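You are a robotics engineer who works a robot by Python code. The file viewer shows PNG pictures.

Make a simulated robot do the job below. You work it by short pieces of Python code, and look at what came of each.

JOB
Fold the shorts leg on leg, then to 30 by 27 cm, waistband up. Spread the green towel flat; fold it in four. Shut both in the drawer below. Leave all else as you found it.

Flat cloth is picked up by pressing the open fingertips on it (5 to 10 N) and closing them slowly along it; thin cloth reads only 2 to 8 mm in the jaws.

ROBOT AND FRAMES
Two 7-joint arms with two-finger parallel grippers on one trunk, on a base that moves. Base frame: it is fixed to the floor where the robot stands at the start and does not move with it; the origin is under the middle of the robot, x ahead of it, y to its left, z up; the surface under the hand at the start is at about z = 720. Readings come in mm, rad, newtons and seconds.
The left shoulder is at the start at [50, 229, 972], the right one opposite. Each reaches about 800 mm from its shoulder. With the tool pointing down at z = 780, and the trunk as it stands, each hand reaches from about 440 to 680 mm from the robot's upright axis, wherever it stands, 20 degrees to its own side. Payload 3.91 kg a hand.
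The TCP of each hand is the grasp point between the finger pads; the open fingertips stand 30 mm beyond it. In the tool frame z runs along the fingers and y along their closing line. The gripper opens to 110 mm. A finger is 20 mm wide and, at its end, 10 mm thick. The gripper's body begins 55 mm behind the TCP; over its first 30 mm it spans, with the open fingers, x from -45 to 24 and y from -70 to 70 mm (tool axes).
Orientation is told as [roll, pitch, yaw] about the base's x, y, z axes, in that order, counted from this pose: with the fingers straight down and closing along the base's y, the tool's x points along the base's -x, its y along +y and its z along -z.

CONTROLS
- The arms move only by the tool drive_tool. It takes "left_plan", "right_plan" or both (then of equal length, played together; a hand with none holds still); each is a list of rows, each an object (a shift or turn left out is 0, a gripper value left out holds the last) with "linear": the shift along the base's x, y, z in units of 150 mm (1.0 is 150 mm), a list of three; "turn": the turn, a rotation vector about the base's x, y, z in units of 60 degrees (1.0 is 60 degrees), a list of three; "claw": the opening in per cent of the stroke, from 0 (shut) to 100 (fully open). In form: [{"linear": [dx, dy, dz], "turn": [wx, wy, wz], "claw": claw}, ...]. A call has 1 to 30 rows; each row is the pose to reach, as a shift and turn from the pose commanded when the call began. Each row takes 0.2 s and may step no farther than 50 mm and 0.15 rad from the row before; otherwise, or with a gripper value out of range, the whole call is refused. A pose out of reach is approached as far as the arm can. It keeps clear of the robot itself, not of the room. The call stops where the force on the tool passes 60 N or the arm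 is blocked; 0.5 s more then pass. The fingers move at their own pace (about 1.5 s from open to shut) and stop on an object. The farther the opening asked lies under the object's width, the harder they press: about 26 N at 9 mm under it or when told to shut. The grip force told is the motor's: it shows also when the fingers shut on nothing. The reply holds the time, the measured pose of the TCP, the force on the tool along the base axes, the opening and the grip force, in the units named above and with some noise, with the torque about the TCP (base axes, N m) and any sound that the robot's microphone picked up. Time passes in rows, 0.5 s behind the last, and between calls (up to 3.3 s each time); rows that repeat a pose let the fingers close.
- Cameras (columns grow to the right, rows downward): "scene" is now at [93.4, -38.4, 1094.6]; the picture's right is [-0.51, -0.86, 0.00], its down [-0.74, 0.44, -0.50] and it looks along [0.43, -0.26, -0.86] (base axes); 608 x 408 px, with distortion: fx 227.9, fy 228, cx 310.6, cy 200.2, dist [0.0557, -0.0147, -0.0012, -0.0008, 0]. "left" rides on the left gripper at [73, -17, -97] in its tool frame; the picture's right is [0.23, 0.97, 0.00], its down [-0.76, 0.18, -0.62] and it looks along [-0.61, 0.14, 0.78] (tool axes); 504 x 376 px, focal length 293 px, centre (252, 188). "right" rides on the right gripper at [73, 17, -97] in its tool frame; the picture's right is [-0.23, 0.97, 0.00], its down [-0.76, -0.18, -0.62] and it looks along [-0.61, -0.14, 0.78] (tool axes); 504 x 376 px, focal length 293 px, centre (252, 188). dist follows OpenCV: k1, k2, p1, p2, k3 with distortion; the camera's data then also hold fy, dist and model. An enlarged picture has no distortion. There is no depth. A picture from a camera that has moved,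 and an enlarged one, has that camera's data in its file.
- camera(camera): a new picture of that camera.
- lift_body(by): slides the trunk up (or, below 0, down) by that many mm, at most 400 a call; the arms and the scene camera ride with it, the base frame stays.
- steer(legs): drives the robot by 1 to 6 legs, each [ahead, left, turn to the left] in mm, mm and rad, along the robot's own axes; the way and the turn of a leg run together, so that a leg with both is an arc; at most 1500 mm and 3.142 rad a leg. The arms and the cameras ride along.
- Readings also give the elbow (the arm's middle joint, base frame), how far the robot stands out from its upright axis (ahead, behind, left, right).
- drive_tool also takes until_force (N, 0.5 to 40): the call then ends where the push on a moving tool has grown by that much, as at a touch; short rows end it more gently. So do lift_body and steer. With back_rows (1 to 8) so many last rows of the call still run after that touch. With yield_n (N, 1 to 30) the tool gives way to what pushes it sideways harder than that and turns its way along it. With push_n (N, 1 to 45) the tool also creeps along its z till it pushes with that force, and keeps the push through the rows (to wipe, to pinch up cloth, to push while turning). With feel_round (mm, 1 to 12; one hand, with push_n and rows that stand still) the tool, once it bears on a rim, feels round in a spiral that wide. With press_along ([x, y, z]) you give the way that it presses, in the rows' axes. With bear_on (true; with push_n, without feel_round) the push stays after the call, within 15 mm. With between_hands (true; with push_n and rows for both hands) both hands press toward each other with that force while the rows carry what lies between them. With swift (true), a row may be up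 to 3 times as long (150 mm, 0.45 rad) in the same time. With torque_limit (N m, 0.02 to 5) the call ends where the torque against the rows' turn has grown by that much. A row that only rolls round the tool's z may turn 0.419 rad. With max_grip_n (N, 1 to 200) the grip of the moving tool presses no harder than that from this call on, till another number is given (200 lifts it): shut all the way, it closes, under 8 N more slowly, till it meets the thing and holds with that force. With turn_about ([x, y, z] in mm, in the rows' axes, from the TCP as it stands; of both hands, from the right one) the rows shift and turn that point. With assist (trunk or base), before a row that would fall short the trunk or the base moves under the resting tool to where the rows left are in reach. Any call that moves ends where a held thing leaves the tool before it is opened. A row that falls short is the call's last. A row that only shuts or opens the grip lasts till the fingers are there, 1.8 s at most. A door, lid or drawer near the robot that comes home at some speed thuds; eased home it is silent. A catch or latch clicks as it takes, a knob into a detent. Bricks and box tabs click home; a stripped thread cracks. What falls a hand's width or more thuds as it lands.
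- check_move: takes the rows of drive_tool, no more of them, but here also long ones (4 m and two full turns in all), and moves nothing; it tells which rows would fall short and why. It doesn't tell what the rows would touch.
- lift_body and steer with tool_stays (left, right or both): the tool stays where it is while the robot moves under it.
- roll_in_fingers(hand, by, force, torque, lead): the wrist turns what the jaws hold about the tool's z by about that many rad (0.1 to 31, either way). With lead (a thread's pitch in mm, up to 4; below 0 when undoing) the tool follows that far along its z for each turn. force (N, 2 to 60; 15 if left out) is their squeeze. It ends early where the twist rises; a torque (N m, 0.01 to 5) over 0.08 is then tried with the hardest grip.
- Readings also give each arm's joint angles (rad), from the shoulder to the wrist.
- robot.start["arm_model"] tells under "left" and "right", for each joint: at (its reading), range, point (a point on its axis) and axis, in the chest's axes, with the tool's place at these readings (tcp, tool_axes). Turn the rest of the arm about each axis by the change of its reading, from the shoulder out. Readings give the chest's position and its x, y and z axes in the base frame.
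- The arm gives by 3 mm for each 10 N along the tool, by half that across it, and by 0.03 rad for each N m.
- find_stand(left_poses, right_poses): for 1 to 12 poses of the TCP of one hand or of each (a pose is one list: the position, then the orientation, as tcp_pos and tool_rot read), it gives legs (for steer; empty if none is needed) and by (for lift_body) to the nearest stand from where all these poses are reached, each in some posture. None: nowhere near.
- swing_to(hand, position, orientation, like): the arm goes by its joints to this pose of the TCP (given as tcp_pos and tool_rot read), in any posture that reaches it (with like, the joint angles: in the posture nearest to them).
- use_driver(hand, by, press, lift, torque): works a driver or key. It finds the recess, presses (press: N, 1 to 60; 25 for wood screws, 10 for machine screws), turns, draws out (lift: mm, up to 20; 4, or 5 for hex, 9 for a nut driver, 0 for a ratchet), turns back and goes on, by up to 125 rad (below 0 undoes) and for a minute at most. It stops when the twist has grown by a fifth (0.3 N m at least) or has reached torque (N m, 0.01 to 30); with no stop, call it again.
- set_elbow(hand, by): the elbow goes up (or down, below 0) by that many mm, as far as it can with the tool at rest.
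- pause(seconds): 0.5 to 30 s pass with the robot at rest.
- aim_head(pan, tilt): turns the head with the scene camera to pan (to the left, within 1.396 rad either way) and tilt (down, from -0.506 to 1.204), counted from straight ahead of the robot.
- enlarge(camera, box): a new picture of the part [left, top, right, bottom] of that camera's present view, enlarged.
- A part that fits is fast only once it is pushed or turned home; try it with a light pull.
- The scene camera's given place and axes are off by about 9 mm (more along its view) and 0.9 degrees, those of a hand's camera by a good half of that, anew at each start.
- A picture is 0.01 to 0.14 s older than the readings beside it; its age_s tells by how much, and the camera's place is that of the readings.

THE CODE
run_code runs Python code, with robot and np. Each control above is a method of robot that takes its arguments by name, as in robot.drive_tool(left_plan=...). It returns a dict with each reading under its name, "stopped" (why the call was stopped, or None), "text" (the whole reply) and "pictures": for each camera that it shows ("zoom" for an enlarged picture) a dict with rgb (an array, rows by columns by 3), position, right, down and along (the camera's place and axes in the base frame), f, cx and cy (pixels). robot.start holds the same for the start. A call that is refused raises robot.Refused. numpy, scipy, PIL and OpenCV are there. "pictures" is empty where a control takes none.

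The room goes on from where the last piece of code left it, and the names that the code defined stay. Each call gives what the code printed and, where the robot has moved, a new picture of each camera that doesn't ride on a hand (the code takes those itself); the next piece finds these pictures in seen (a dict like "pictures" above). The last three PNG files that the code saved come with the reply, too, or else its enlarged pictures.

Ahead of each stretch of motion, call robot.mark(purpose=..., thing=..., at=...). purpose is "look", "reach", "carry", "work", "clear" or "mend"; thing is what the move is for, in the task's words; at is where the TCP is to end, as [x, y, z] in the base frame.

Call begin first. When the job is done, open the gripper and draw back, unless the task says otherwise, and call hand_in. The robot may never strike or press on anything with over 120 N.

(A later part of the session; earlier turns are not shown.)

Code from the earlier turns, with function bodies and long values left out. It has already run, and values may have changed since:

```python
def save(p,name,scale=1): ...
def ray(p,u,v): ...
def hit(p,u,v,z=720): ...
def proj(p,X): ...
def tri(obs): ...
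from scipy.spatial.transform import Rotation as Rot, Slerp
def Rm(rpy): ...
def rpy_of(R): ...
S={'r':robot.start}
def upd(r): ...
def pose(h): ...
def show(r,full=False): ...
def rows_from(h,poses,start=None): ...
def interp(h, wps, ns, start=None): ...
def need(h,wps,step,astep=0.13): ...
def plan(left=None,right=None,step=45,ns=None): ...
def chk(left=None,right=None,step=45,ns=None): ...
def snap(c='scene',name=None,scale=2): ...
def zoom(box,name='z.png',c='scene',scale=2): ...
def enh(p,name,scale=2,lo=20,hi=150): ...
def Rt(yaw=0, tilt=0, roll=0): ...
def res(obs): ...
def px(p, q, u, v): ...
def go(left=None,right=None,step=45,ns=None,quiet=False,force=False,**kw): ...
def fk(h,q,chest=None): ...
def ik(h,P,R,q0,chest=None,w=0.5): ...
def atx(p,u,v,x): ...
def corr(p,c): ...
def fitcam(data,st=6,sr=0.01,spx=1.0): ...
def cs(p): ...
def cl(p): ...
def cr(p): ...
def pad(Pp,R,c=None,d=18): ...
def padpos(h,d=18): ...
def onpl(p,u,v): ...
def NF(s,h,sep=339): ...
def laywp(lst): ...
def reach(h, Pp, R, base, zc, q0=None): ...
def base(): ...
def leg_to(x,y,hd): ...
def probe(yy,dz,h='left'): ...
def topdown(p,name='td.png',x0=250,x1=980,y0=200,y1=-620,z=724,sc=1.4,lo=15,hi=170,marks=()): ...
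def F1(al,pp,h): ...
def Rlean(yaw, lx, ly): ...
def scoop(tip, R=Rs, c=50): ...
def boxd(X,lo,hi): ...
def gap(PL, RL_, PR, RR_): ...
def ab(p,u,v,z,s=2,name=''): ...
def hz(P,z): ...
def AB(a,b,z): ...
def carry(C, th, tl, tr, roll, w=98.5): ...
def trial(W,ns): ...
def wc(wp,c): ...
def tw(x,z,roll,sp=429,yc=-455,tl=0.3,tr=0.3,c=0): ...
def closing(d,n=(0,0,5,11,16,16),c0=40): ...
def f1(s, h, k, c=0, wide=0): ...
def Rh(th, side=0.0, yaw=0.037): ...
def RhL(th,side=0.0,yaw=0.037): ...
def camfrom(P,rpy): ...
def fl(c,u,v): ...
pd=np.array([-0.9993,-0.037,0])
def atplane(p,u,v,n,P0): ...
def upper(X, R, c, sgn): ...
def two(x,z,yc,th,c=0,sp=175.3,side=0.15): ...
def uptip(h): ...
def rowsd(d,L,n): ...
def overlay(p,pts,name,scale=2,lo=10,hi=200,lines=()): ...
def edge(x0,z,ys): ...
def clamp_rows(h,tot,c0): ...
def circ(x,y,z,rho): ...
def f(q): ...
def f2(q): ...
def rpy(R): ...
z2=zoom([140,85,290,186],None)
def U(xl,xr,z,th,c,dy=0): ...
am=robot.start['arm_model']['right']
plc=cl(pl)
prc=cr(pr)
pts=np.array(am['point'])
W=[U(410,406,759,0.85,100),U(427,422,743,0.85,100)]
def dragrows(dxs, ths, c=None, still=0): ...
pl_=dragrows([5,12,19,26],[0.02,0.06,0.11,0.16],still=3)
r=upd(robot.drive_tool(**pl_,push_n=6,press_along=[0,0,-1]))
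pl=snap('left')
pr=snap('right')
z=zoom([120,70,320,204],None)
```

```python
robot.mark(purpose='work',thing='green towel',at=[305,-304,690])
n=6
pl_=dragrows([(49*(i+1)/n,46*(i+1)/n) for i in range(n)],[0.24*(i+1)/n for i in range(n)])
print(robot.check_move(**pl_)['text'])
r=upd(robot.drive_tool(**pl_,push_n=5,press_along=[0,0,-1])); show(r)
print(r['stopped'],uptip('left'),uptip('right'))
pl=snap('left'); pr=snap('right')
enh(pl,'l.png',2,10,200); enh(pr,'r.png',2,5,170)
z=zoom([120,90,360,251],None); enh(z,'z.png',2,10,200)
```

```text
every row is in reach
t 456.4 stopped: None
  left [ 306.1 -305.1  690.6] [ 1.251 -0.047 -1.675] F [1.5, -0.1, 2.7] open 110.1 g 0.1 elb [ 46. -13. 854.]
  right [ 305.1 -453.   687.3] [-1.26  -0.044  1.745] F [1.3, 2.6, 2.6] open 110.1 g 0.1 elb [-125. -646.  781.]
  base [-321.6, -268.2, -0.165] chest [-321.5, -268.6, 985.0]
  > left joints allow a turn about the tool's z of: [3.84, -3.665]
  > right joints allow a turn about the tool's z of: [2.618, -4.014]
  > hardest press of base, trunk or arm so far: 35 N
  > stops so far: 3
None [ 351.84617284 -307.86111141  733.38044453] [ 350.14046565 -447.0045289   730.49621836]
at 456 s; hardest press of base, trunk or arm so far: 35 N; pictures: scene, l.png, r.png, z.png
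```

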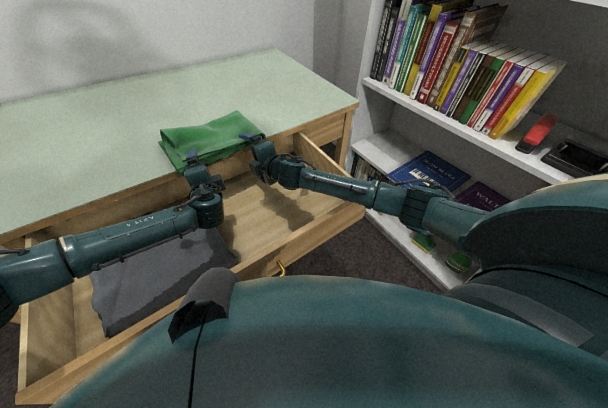

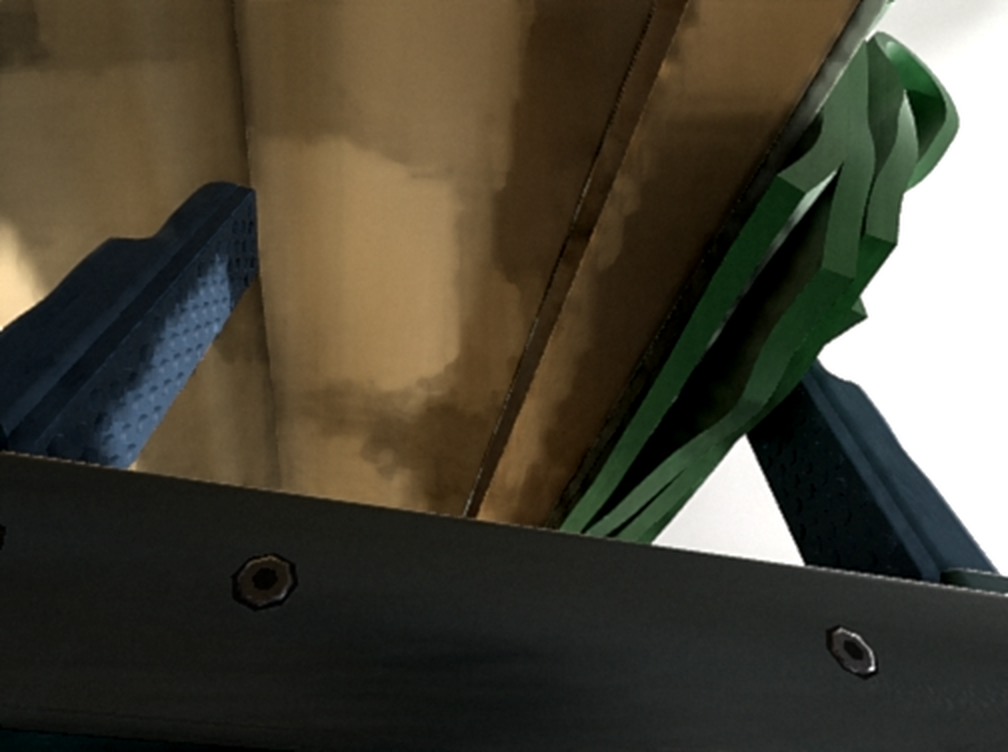

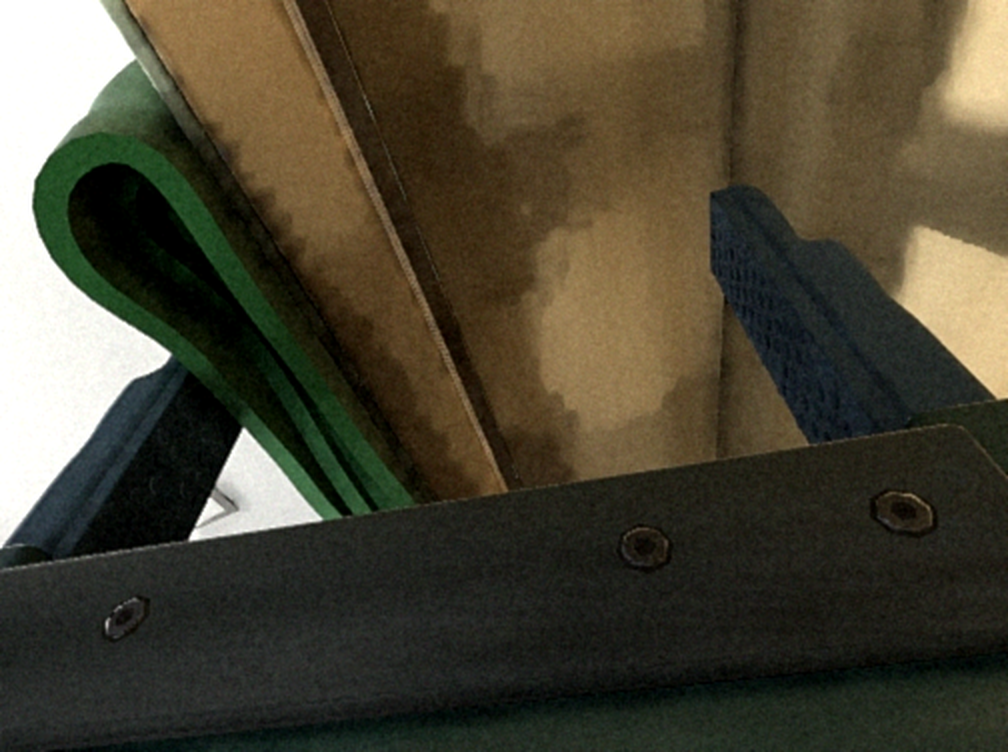

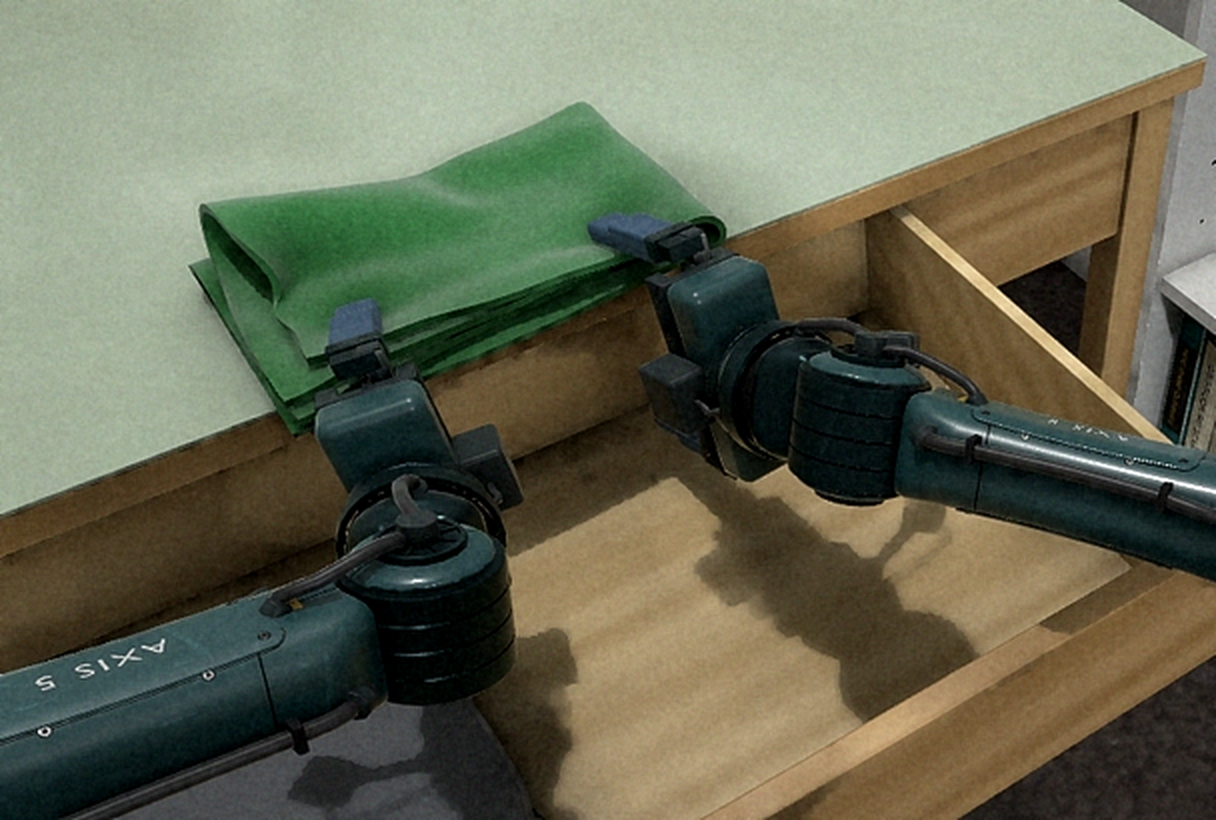

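```python
robot.mark(purpose='work',thing='green towel',at=[287,-305,713])
def tiprows(steps):
    # steps: (drag (l,r), dz, dth, opening the hand is placed for, claw command)
    out={}
    for h,sg,k in (('left',1,0),('right',-1,1)):
        P0,R0=pose(h); X0=uptip(h); rows=[]
        for d,dz,dth,w,c in steps:
            dd=d[k] if np.ndim(d) else d; ww=w[k] if np.ndim(w) else w
            rv=-dth*np.array([-np.sin(0.037),np.cos(0.037),0]); R=Rot.from_rotvec(rv).as_matrix()@R0
            P=X0+pd*dd+np.array([0,0,dz])-R[:,2]*30-sg*R[:,1]*ww/2
            rows.append({'linear':((P-P0)/150).tolist(),'turn':(rv/(np.pi/3)).tolist(),'claw':float(c)})
        out[h+'_plan']=rows
    return out
ws=np.linspace(110,52,6)[1:]; cc=[100]+list(ws/1.1)
st=[(0,0,0,w,c) for w,c in zip(ws,cc[:5])]+[(0,-0.4,0,52,cc[5])]
st+=[((29*s,28*s),-0.7,0.06*s,52,cc[5]) for s in (0.25,0.5,0.75,1.0)]
pl_=tiprows(st)
print(robot.check_move(**pl_)['text'])
r=upd(robot.drive_tool(**pl_)); show(r)
print(r['stopped'],uptip('left'),uptip('right'))
pl=snap('left'); pr=snap('right')
enh(pl,'l.png',2,10,200); enh(pr,'r.png',2,5,170)
z=zoom([120,90,360,251],None); enh(z,'z.png',2,10,200)
```

```text
every row is in reach
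t 459.4 stopped: None
  left [ 286.7 -305.6  715.1] [ 1.308 -0.04  -1.683] F [0.6, -0.3, 1.7] open 52.2 g 0.7 elb [ 45.  -3. 856.]
  right [ 286.4 -454.5  711.1] [-1.316 -0.039  1.754] F [0.0, 2.7, 1.6] open 52.2 g 0.2 elb [-142. -659.  776.]
  base [-321.7, -268.2, -0.165] chest [-321.5, -268.6, 984.9]
  > left joints allow a turn about the tool's z of: [3.84, -3.665]
  > right joints allow a turn about the tool's z of: [2.618, -4.014]
  > hardest press of base, trunk or arm so far: 35 N
  > stops so far: 3
None [ 322.30347655 -308.91105177  732.49653396] [ 321.53967047 -448.69098703  728.78244688]
at 460 s; hardest press of base, trunk or arm so far: 35 N; pictures: scene, l.png, r.png, z.png
```

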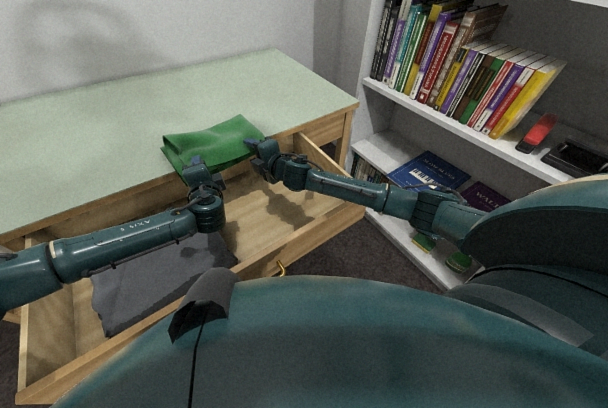

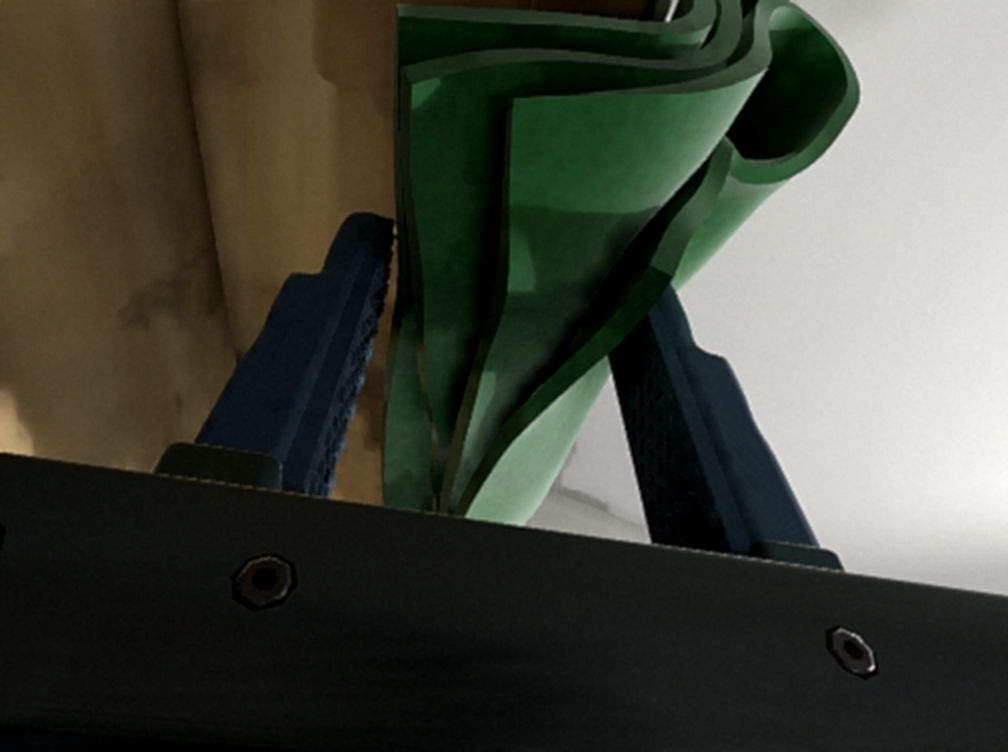

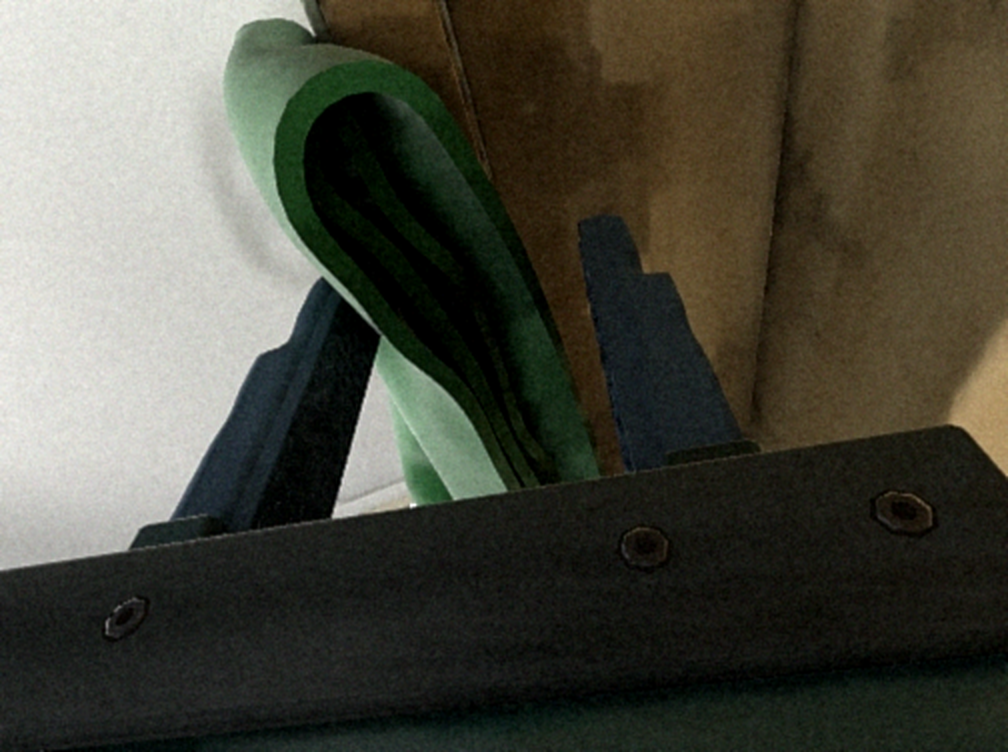

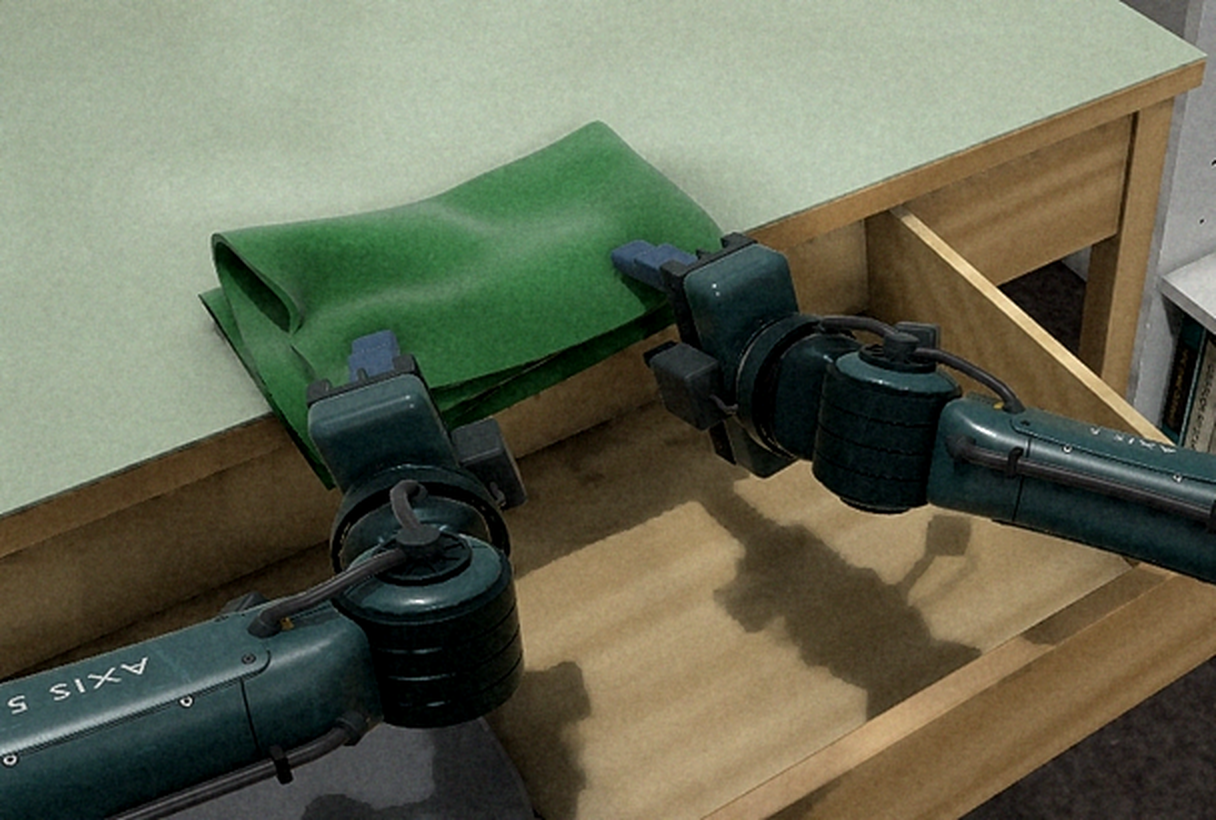

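```python
plc=cl(pl); prc=cr(pr)
def aty(p,u,v,y): return atplane(p,u/2,v/2,[0,1,0],[0,y,0]).round(0)
print('cam',plc['position'].round(0),prc['position'].round(0))
for nm,u,v,ys in (('bottom',398,5,(-252,-258)),('2nd',404,72,(-258,-264)),('3rd',512,100,(-256,-262)),('top',662,272,(-276,-282))):
    print(nm,[aty(plc,u,v,y) for y in ys])
for nm,pp in (('bottom',[(397,150),(398,250),(388,380),(384,490)]),('2nd',[(406,200),(415,300),(430,420)]),('3rd',[(505,230),(490,330),(460,430)]),('top',[(600,335),(540,400),(480,480)])):
    print(nm,[(aty(plc,u,v,-308)) for u,v in pp])
for h,sg in (('left',1),('right',-1)):
    P,R=pose(h); w=S['r'][h+'_opening']
    print(h,[(P+R[:,2]*d-sg*R[:,1]*w/2).round(0) for d in (30,0,-30)])
print('R',[aty(prc,u,v,-449) for u,v in [(500,215),(545,310),(575,390),(595,460)]])
zl=zoom([130,0,450,260],None,c='left'); enh(zl,'zl.png',2,0,110)
zr=zoom([100,0,420,260],None,c='right'); enh(zr,'zr.png',2,0,90)
z=zoom([150,130,250,197],None); enh(z,'z.png',2,0,150)
```

```text
cam [ 208. -230.  719.] [ 206. -537.  710.]
bottom [array([ 284., -252.,  687.]), array([ 305., -258.,  679.])]
2nd [array([ 281., -258.,  691.]), array([ 296., -264.,  684.])]
3rd [array([ 279., -256.,  705.]), array([ 295., -262.,  702.])]
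top [array([ 289., -276.,  732.]), array([ 300., -282.,  734.])]
bottom [array([ 356., -308.,  661.]), array([ 313., -308.,  681.]), array([ 276., -308.,  696.]), array([ 255., -308.,  705.])]
2nd [array([ 334., -308.,  674.]), array([ 299., -308.,  691.]), array([ 271., -308.,  706.])]
3rd [array([ 337., -308.,  700.]), array([ 299., -308.,  708.]), array([ 271., -308.,  711.])]
top [array([ 311., -308.,  730.]), array([ 285., -308.,  722.]), array([ 263., -308.,  718.])]
left [array([ 309., -309.,  682.]), array([ 280., -306.,  690.]), array([ 251., -302.,  698.])]
right [array([ 308., -449.,  678.]), array([ 280., -455.,  686.]), array([ 251., -460.,  693.])]
R [array([ 337., -449.,  691.]), array([ 298., -449.,  692.]), array([ 274., -449.,  694.]), array([ 259., -449.,  697.])]
at 460 s; hardest press of base, trunk or arm so far: 35 N; pictures: zl.png, zr.png, z.png
```

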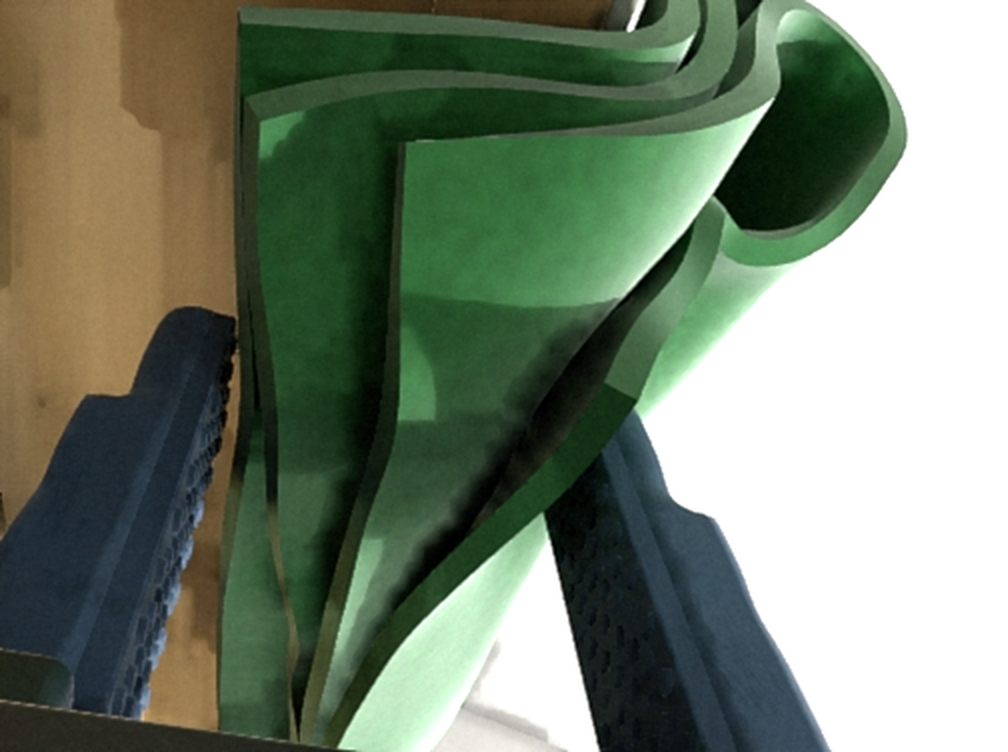

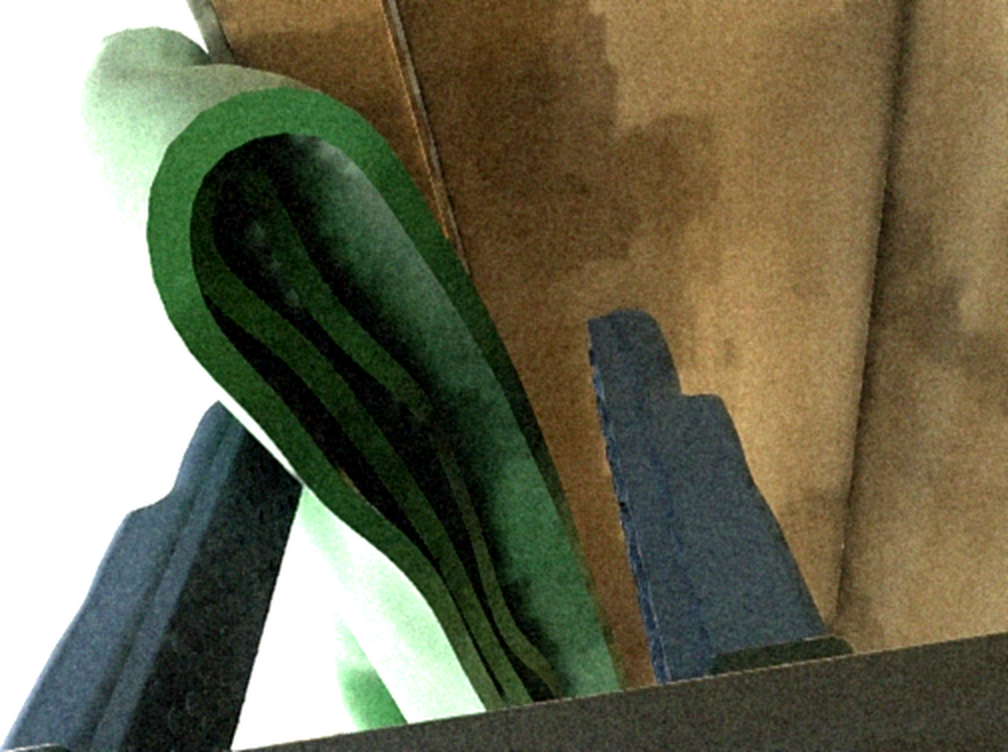

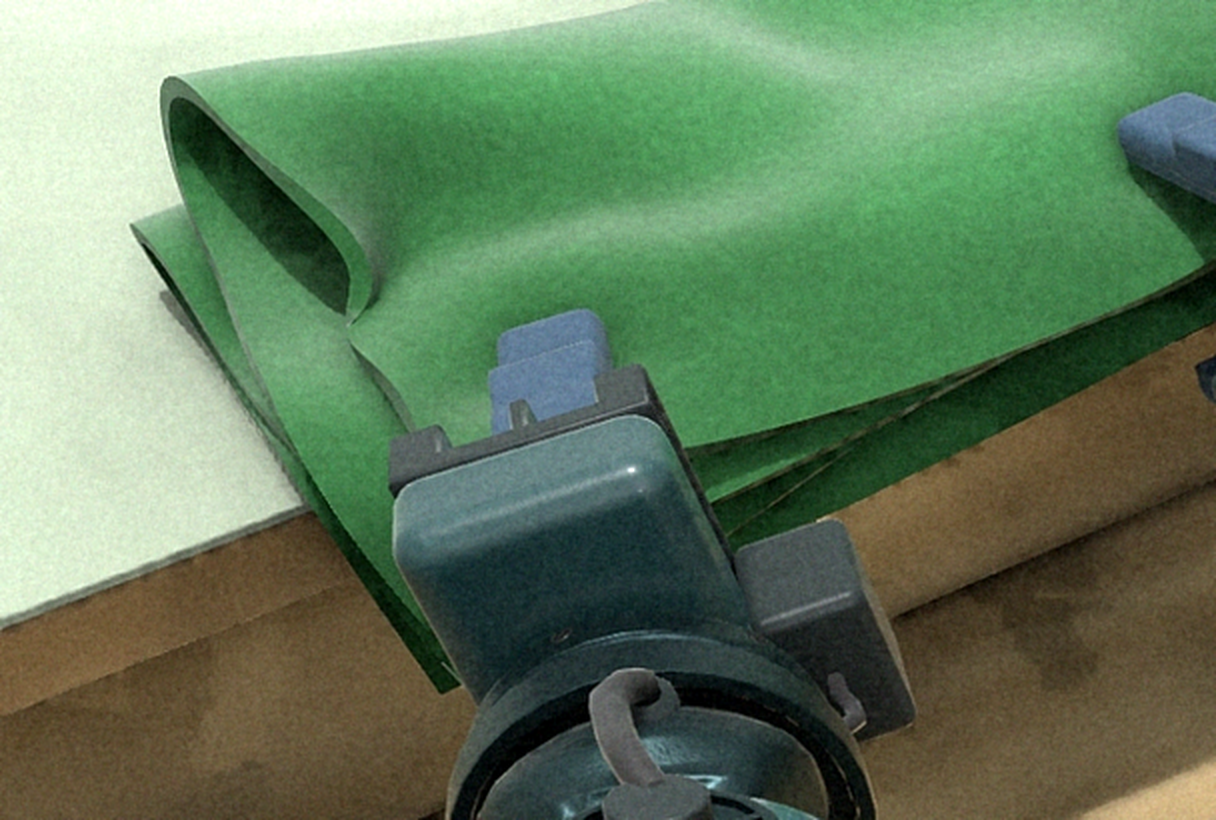

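```python
zc=cs(z)
print(res([(zc,442/2,692/2),(plc,398/2,5/2)]))
print(res([(zc,350/2,322/2),(plc,728/2,140/2)]))
# bottom layer's edge between the hands: scene ray against the surface of left-camera rays
def edge3d(p1,pts1,p2,poly2):
    out=[]
    for u,v in pts1:
        best=None
        poly=np.array(poly2,float)
        for i in range(len(poly)-1):
            for s in np.linspace(0,1,40):
                q=poly[i]*(1-s)+poly[i+1]*s
                X=tri([(p1,u/2,v/2),(p2,q[0]/2,q[1]/2)])
                e=np.linalg.norm(proj(p2,X)[0]-q/2)+np.linalg.norm(proj(p1,X)[0]-np.array([u,v])/2)
                if best is None or e<best[0]: best=(e,X)
        out.append((round(best[0],1),best[1].round(0)))
    return out
print(edge3d(zc,[(840,515),(1000,432),(1200,335)],plc,[(398,5),(397,150),(398,250),(388,380),(384,490),(384,505)]))
print(edge3d(zc,[(840,515),(1000,432),(1200,335)],prc,[(460,130),(500,215),(545,310),(575,390),(600,475)]))
```

```text
(array([ 292.3, -255.5,  683. ]), [array([-3.5, -1.3]), array([-4.2,  3.4])])
(array([ 345.3, -272.8,  740.1]), [array([-1.1, -0.1]), array([-0.7,  0.7])])
[(np.float64(0.3), array([ 286., -347.,  695.])), (np.float64(3.0), array([ 298., -387.,  692.])), (np.float64(16.7), array([ 327., -444.,  679.]))]
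[(np.float64(14.5), array([ 308., -349.,  680.])), (np.float64(0.1), array([ 303., -388.,  687.])), (np.float64(0.2), array([ 306., -440.,  690.]))]
at 460 s; hardest press of base, trunk or arm so far: 35 N; pictures: none, as the robot has not moved
```

```python
robot.mark(purpose='reach',thing='green towel',at=[299,-305,747])
def lowtip(h):
    P,R=pose(h); return P+R[:,2]*30-(1 if h=='left' else -1)*R[:,1]*S['r'][h+'_opening']/2
def lowrows(h,path):
    X=lowtip(h); return [{'linear':((-pd*(x-X[0])+np.array([0,0,z-X[2]]))/150).tolist()} for x,z in path]
pL=[(307,686),(301,692),(296,699),(295,707),(303,712),(313,714),(321,715)]
pR=[(316,684),(313,691),(307,697),(303,704),(306,710),(314,712),(322,713)]
r=upd(robot.drive_tool(left_plan=lowrows('left',pL),right_plan=lowrows('right',pR))); show(r)
print(r['stopped'],lowtip('left'),lowtip('right'))
pl=snap('left'); pr=snap('right')
enh(pl,'l.png',2,5,170); enh(pr,'r.png',2,5,170)
z=zoom([130,90,310,211],None); enh(z,'z.png',2,10,200)
```

```text
t 461.5 stopped: None
  left [ 298.9 -305.2  747.3] [ 1.304 -0.04  -1.682] F [-2.4, 0.8, 0.3] open 51.9 g 0.4 elb [ 52.   1. 873.]
  right [ 300.2 -454.   745.2] [-1.316 -0.039  1.752] F [0.1, 2.3, 0.3] open 51.9 g 0.5 elb [-124. -665.  796.]
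  base [-321.7, -268.2, -0.165] chest [-321.4, -268.6, 984.1]
  > left joints allow a turn about the tool's z of: [3.84, -3.84]
  > right joints allow a turn about the tool's z of: [2.618, -4.014]
  > hardest press of base, trunk or arm so far: 35 N
  > stops so far: 3
None [ 320.71441728 -308.96137543  714.38517426] [ 322.092972   -448.69376158  712.55120047]
at 462 s; hardest press of base, trunk or arm so far: 35 N; pictures: scene, l.png, r.png, z.png
```

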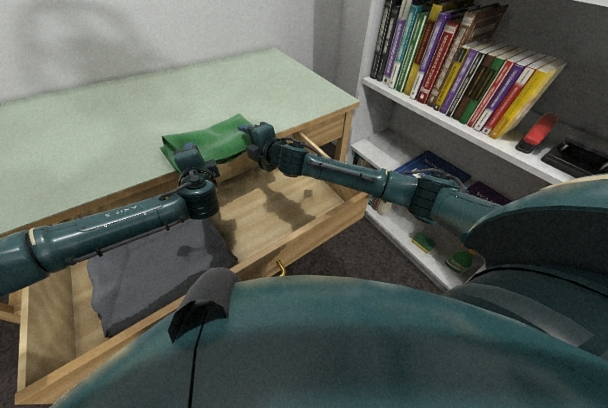

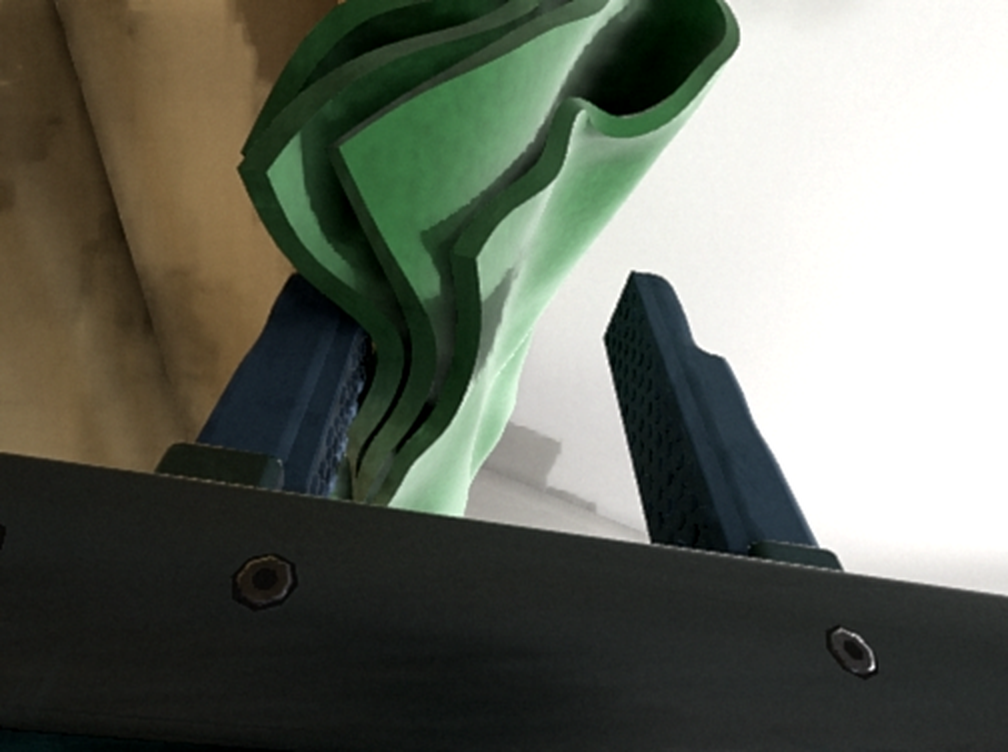

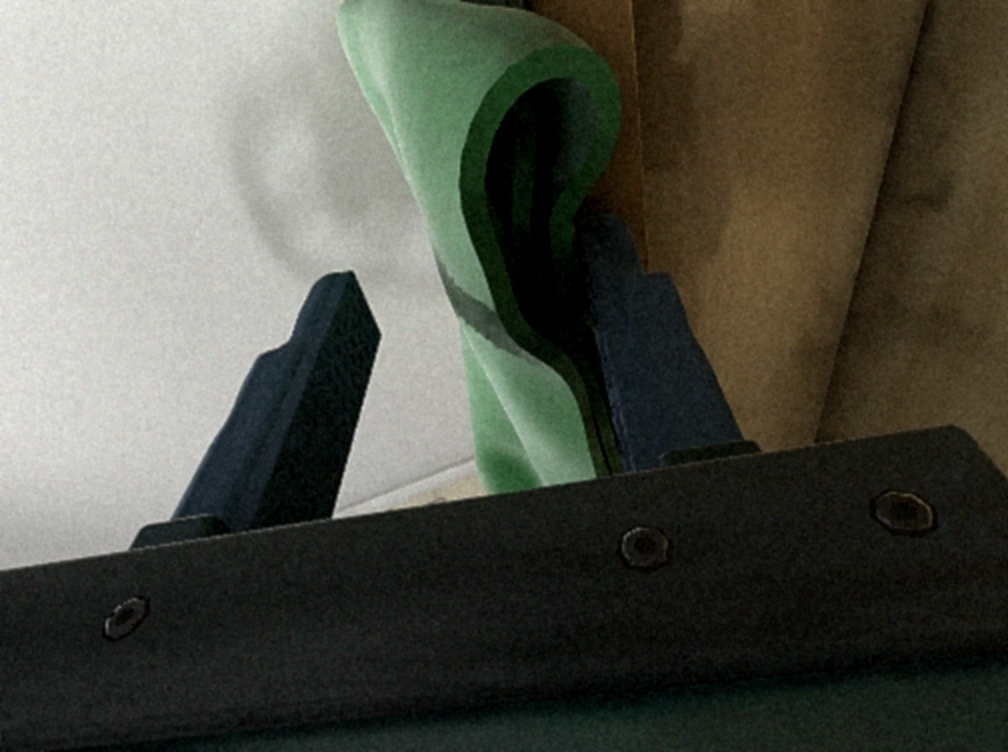

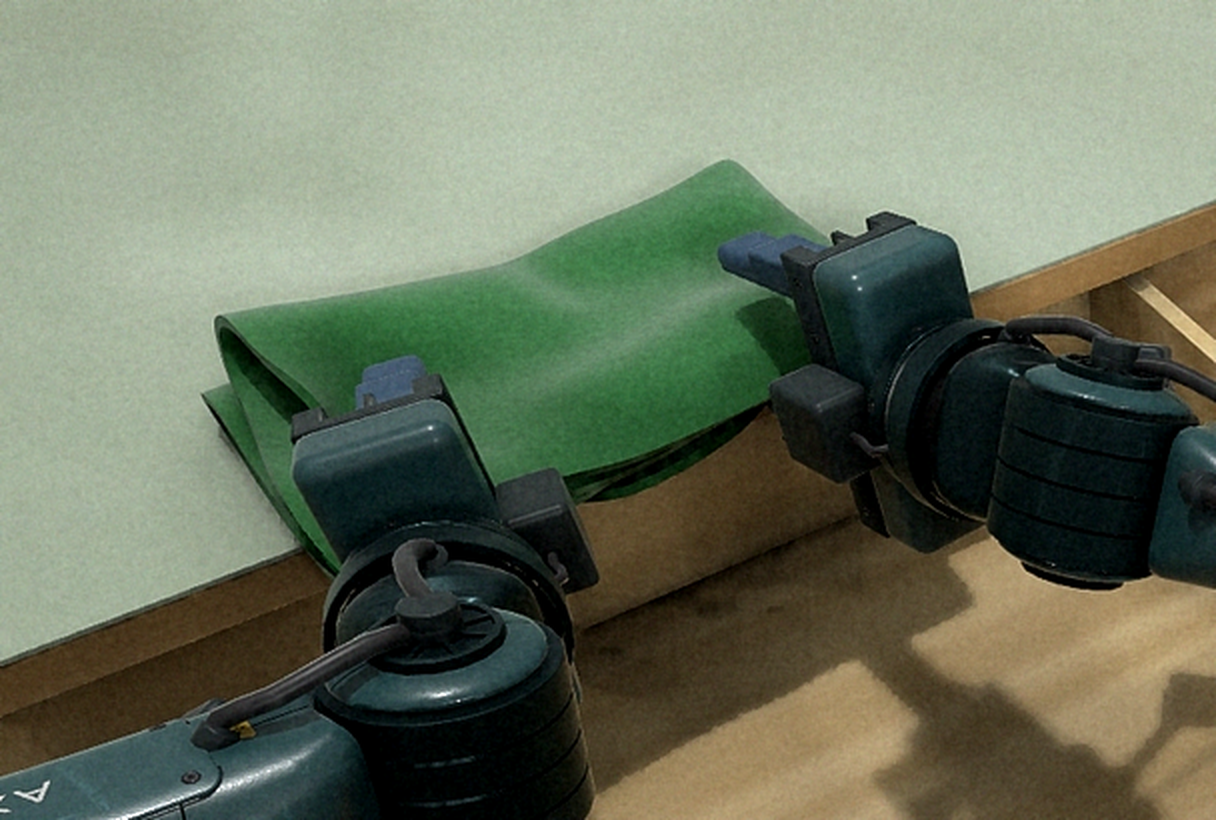

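```python
zl=zoom([100,50,280,260],None,c='left'); enh(zl,'zl.png',2,0,90)
zr=zoom([220,50,380,250],None,c='right'); enh(zr,'zr.png',2,0,55)
z=zoom([175,125,275,192],None); enh(z,'z.png',2,0,130)
```

```text
at 462 s; hardest press of base, trunk or arm so far: 35 N; pictures: zl.png, zr.png, z.png
```

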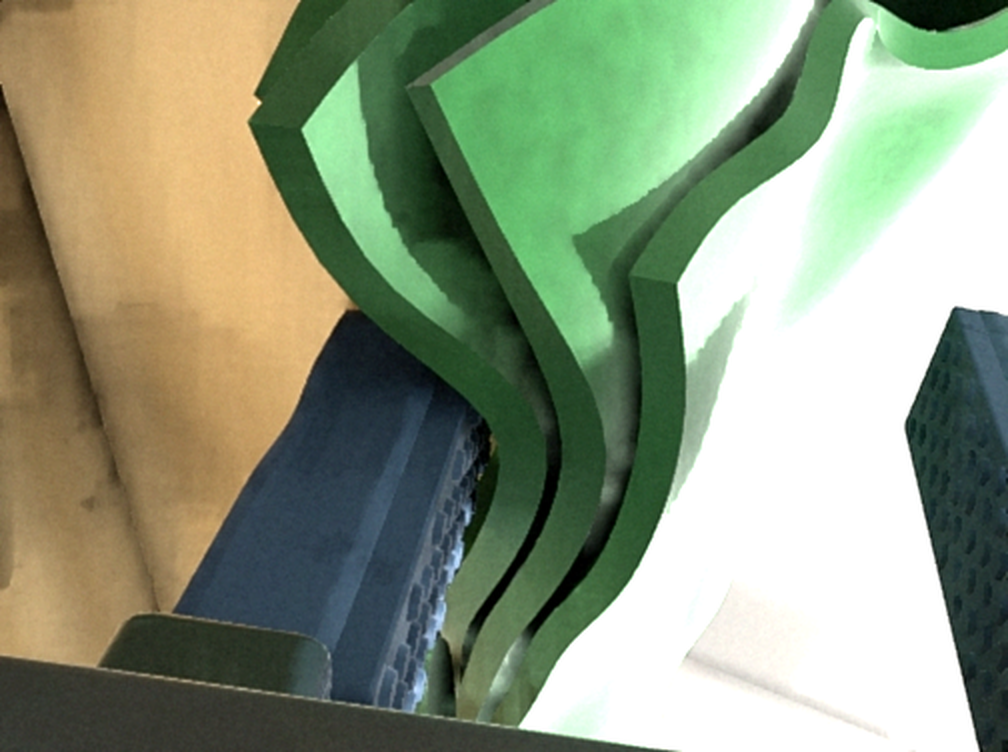

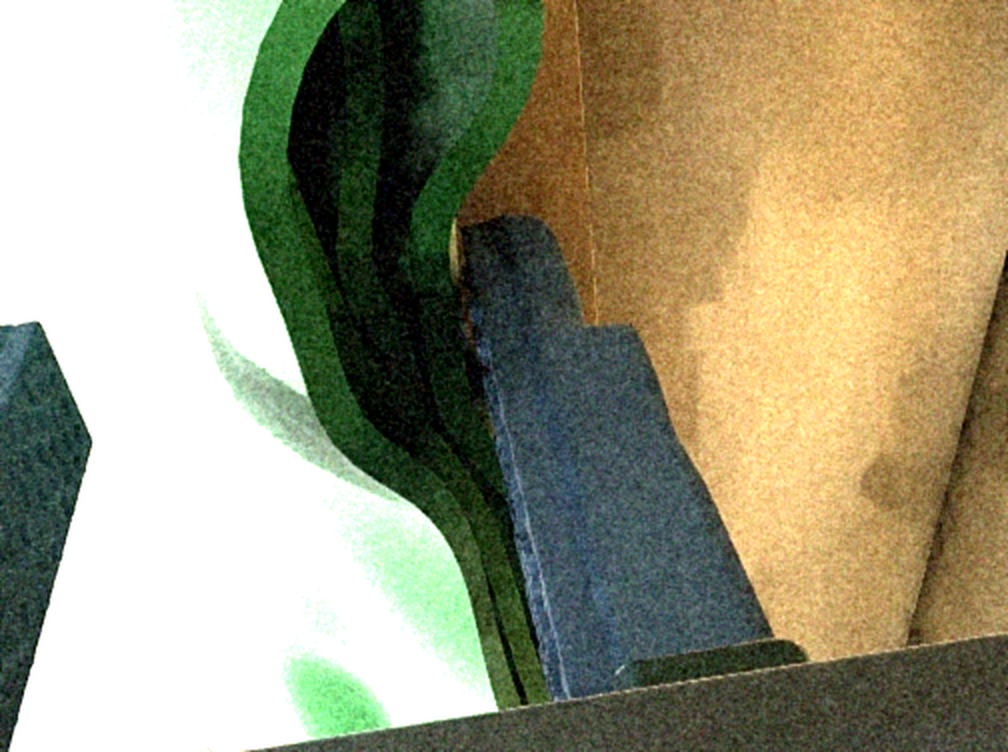

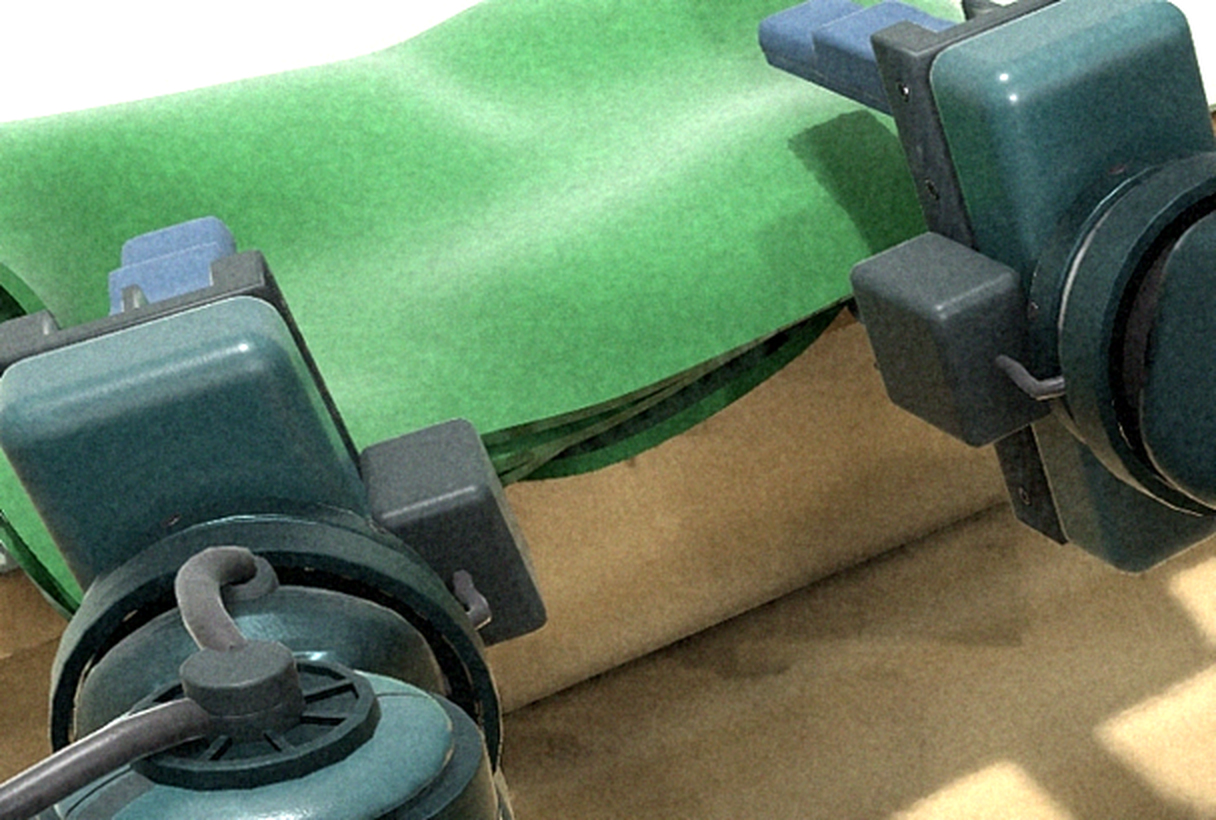

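```python
robot.mark(purpose='reach',thing='green towel',at=[292,-305,735])
def closerows(h,back,dzs,ws,cs_):
    P,R=pose(h); a=R[:,1]*(1 if h=='left' else -1); w0=S['r'][h+'_opening']
    return [{'linear':((-a*(w0-w)/2+pd*back+np.array([0,0,dz]))/150).tolist(),'claw':float(c)} for dz,w,c in zip(dzs,ws,cs_)]
ws=[42,32,22,14,13,13]; cs_=[40,31,21,10,0,0]
r=upd(robot.drive_tool(left_plan=closerows('left',1.5,[2,4,5,6,6,6],ws,cs_),right_plan=closerows('right',0,[2,4,5,6,6,6],ws,cs_))); show(r)
print(r['stopped'],lowtip('left'),lowtip('right'))
pl=snap('left'); pr=snap('right')
enh(pl,'l.png',2,0,130); enh(pr,'r.png',2,0,130)
z=zoom([130,90,310,211],None); enh(z,'z.png',2,10,200)
```

```text
t 463.9 stopped: None
  left [ 292.3 -305.2  735. ] [ 1.316 -0.039 -1.679] F [-0.2, 0.3, 2.4] open 11.1 g 23.9 elb [ 51.  -2. 869.]
  right [ 295.4 -454.7  732.9] [-1.32  -0.036  1.752] F [0.8, 2.1, 2.5] open 9.9 g 26.3 elb [-131. -662.  788.]
  base [-321.6, -268.2, -0.165] chest [-321.4, -268.5, 984.6]
  > left joints allow a turn about the tool's z of: [3.84, -3.665]
  > right joints allow a turn about the tool's z of: [2.618, -4.014]
  > hardest press of base, trunk or arm so far: 35 N
  > stops so far: 3
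None [ 319.7165144  -308.68539637  722.07756794] [ 322.6978938  -449.25076944  720.66752763]
at 464 s; hardest press of base, trunk or arm so far: 35 N; pictures: scene, l.png, r.png, z.png
```

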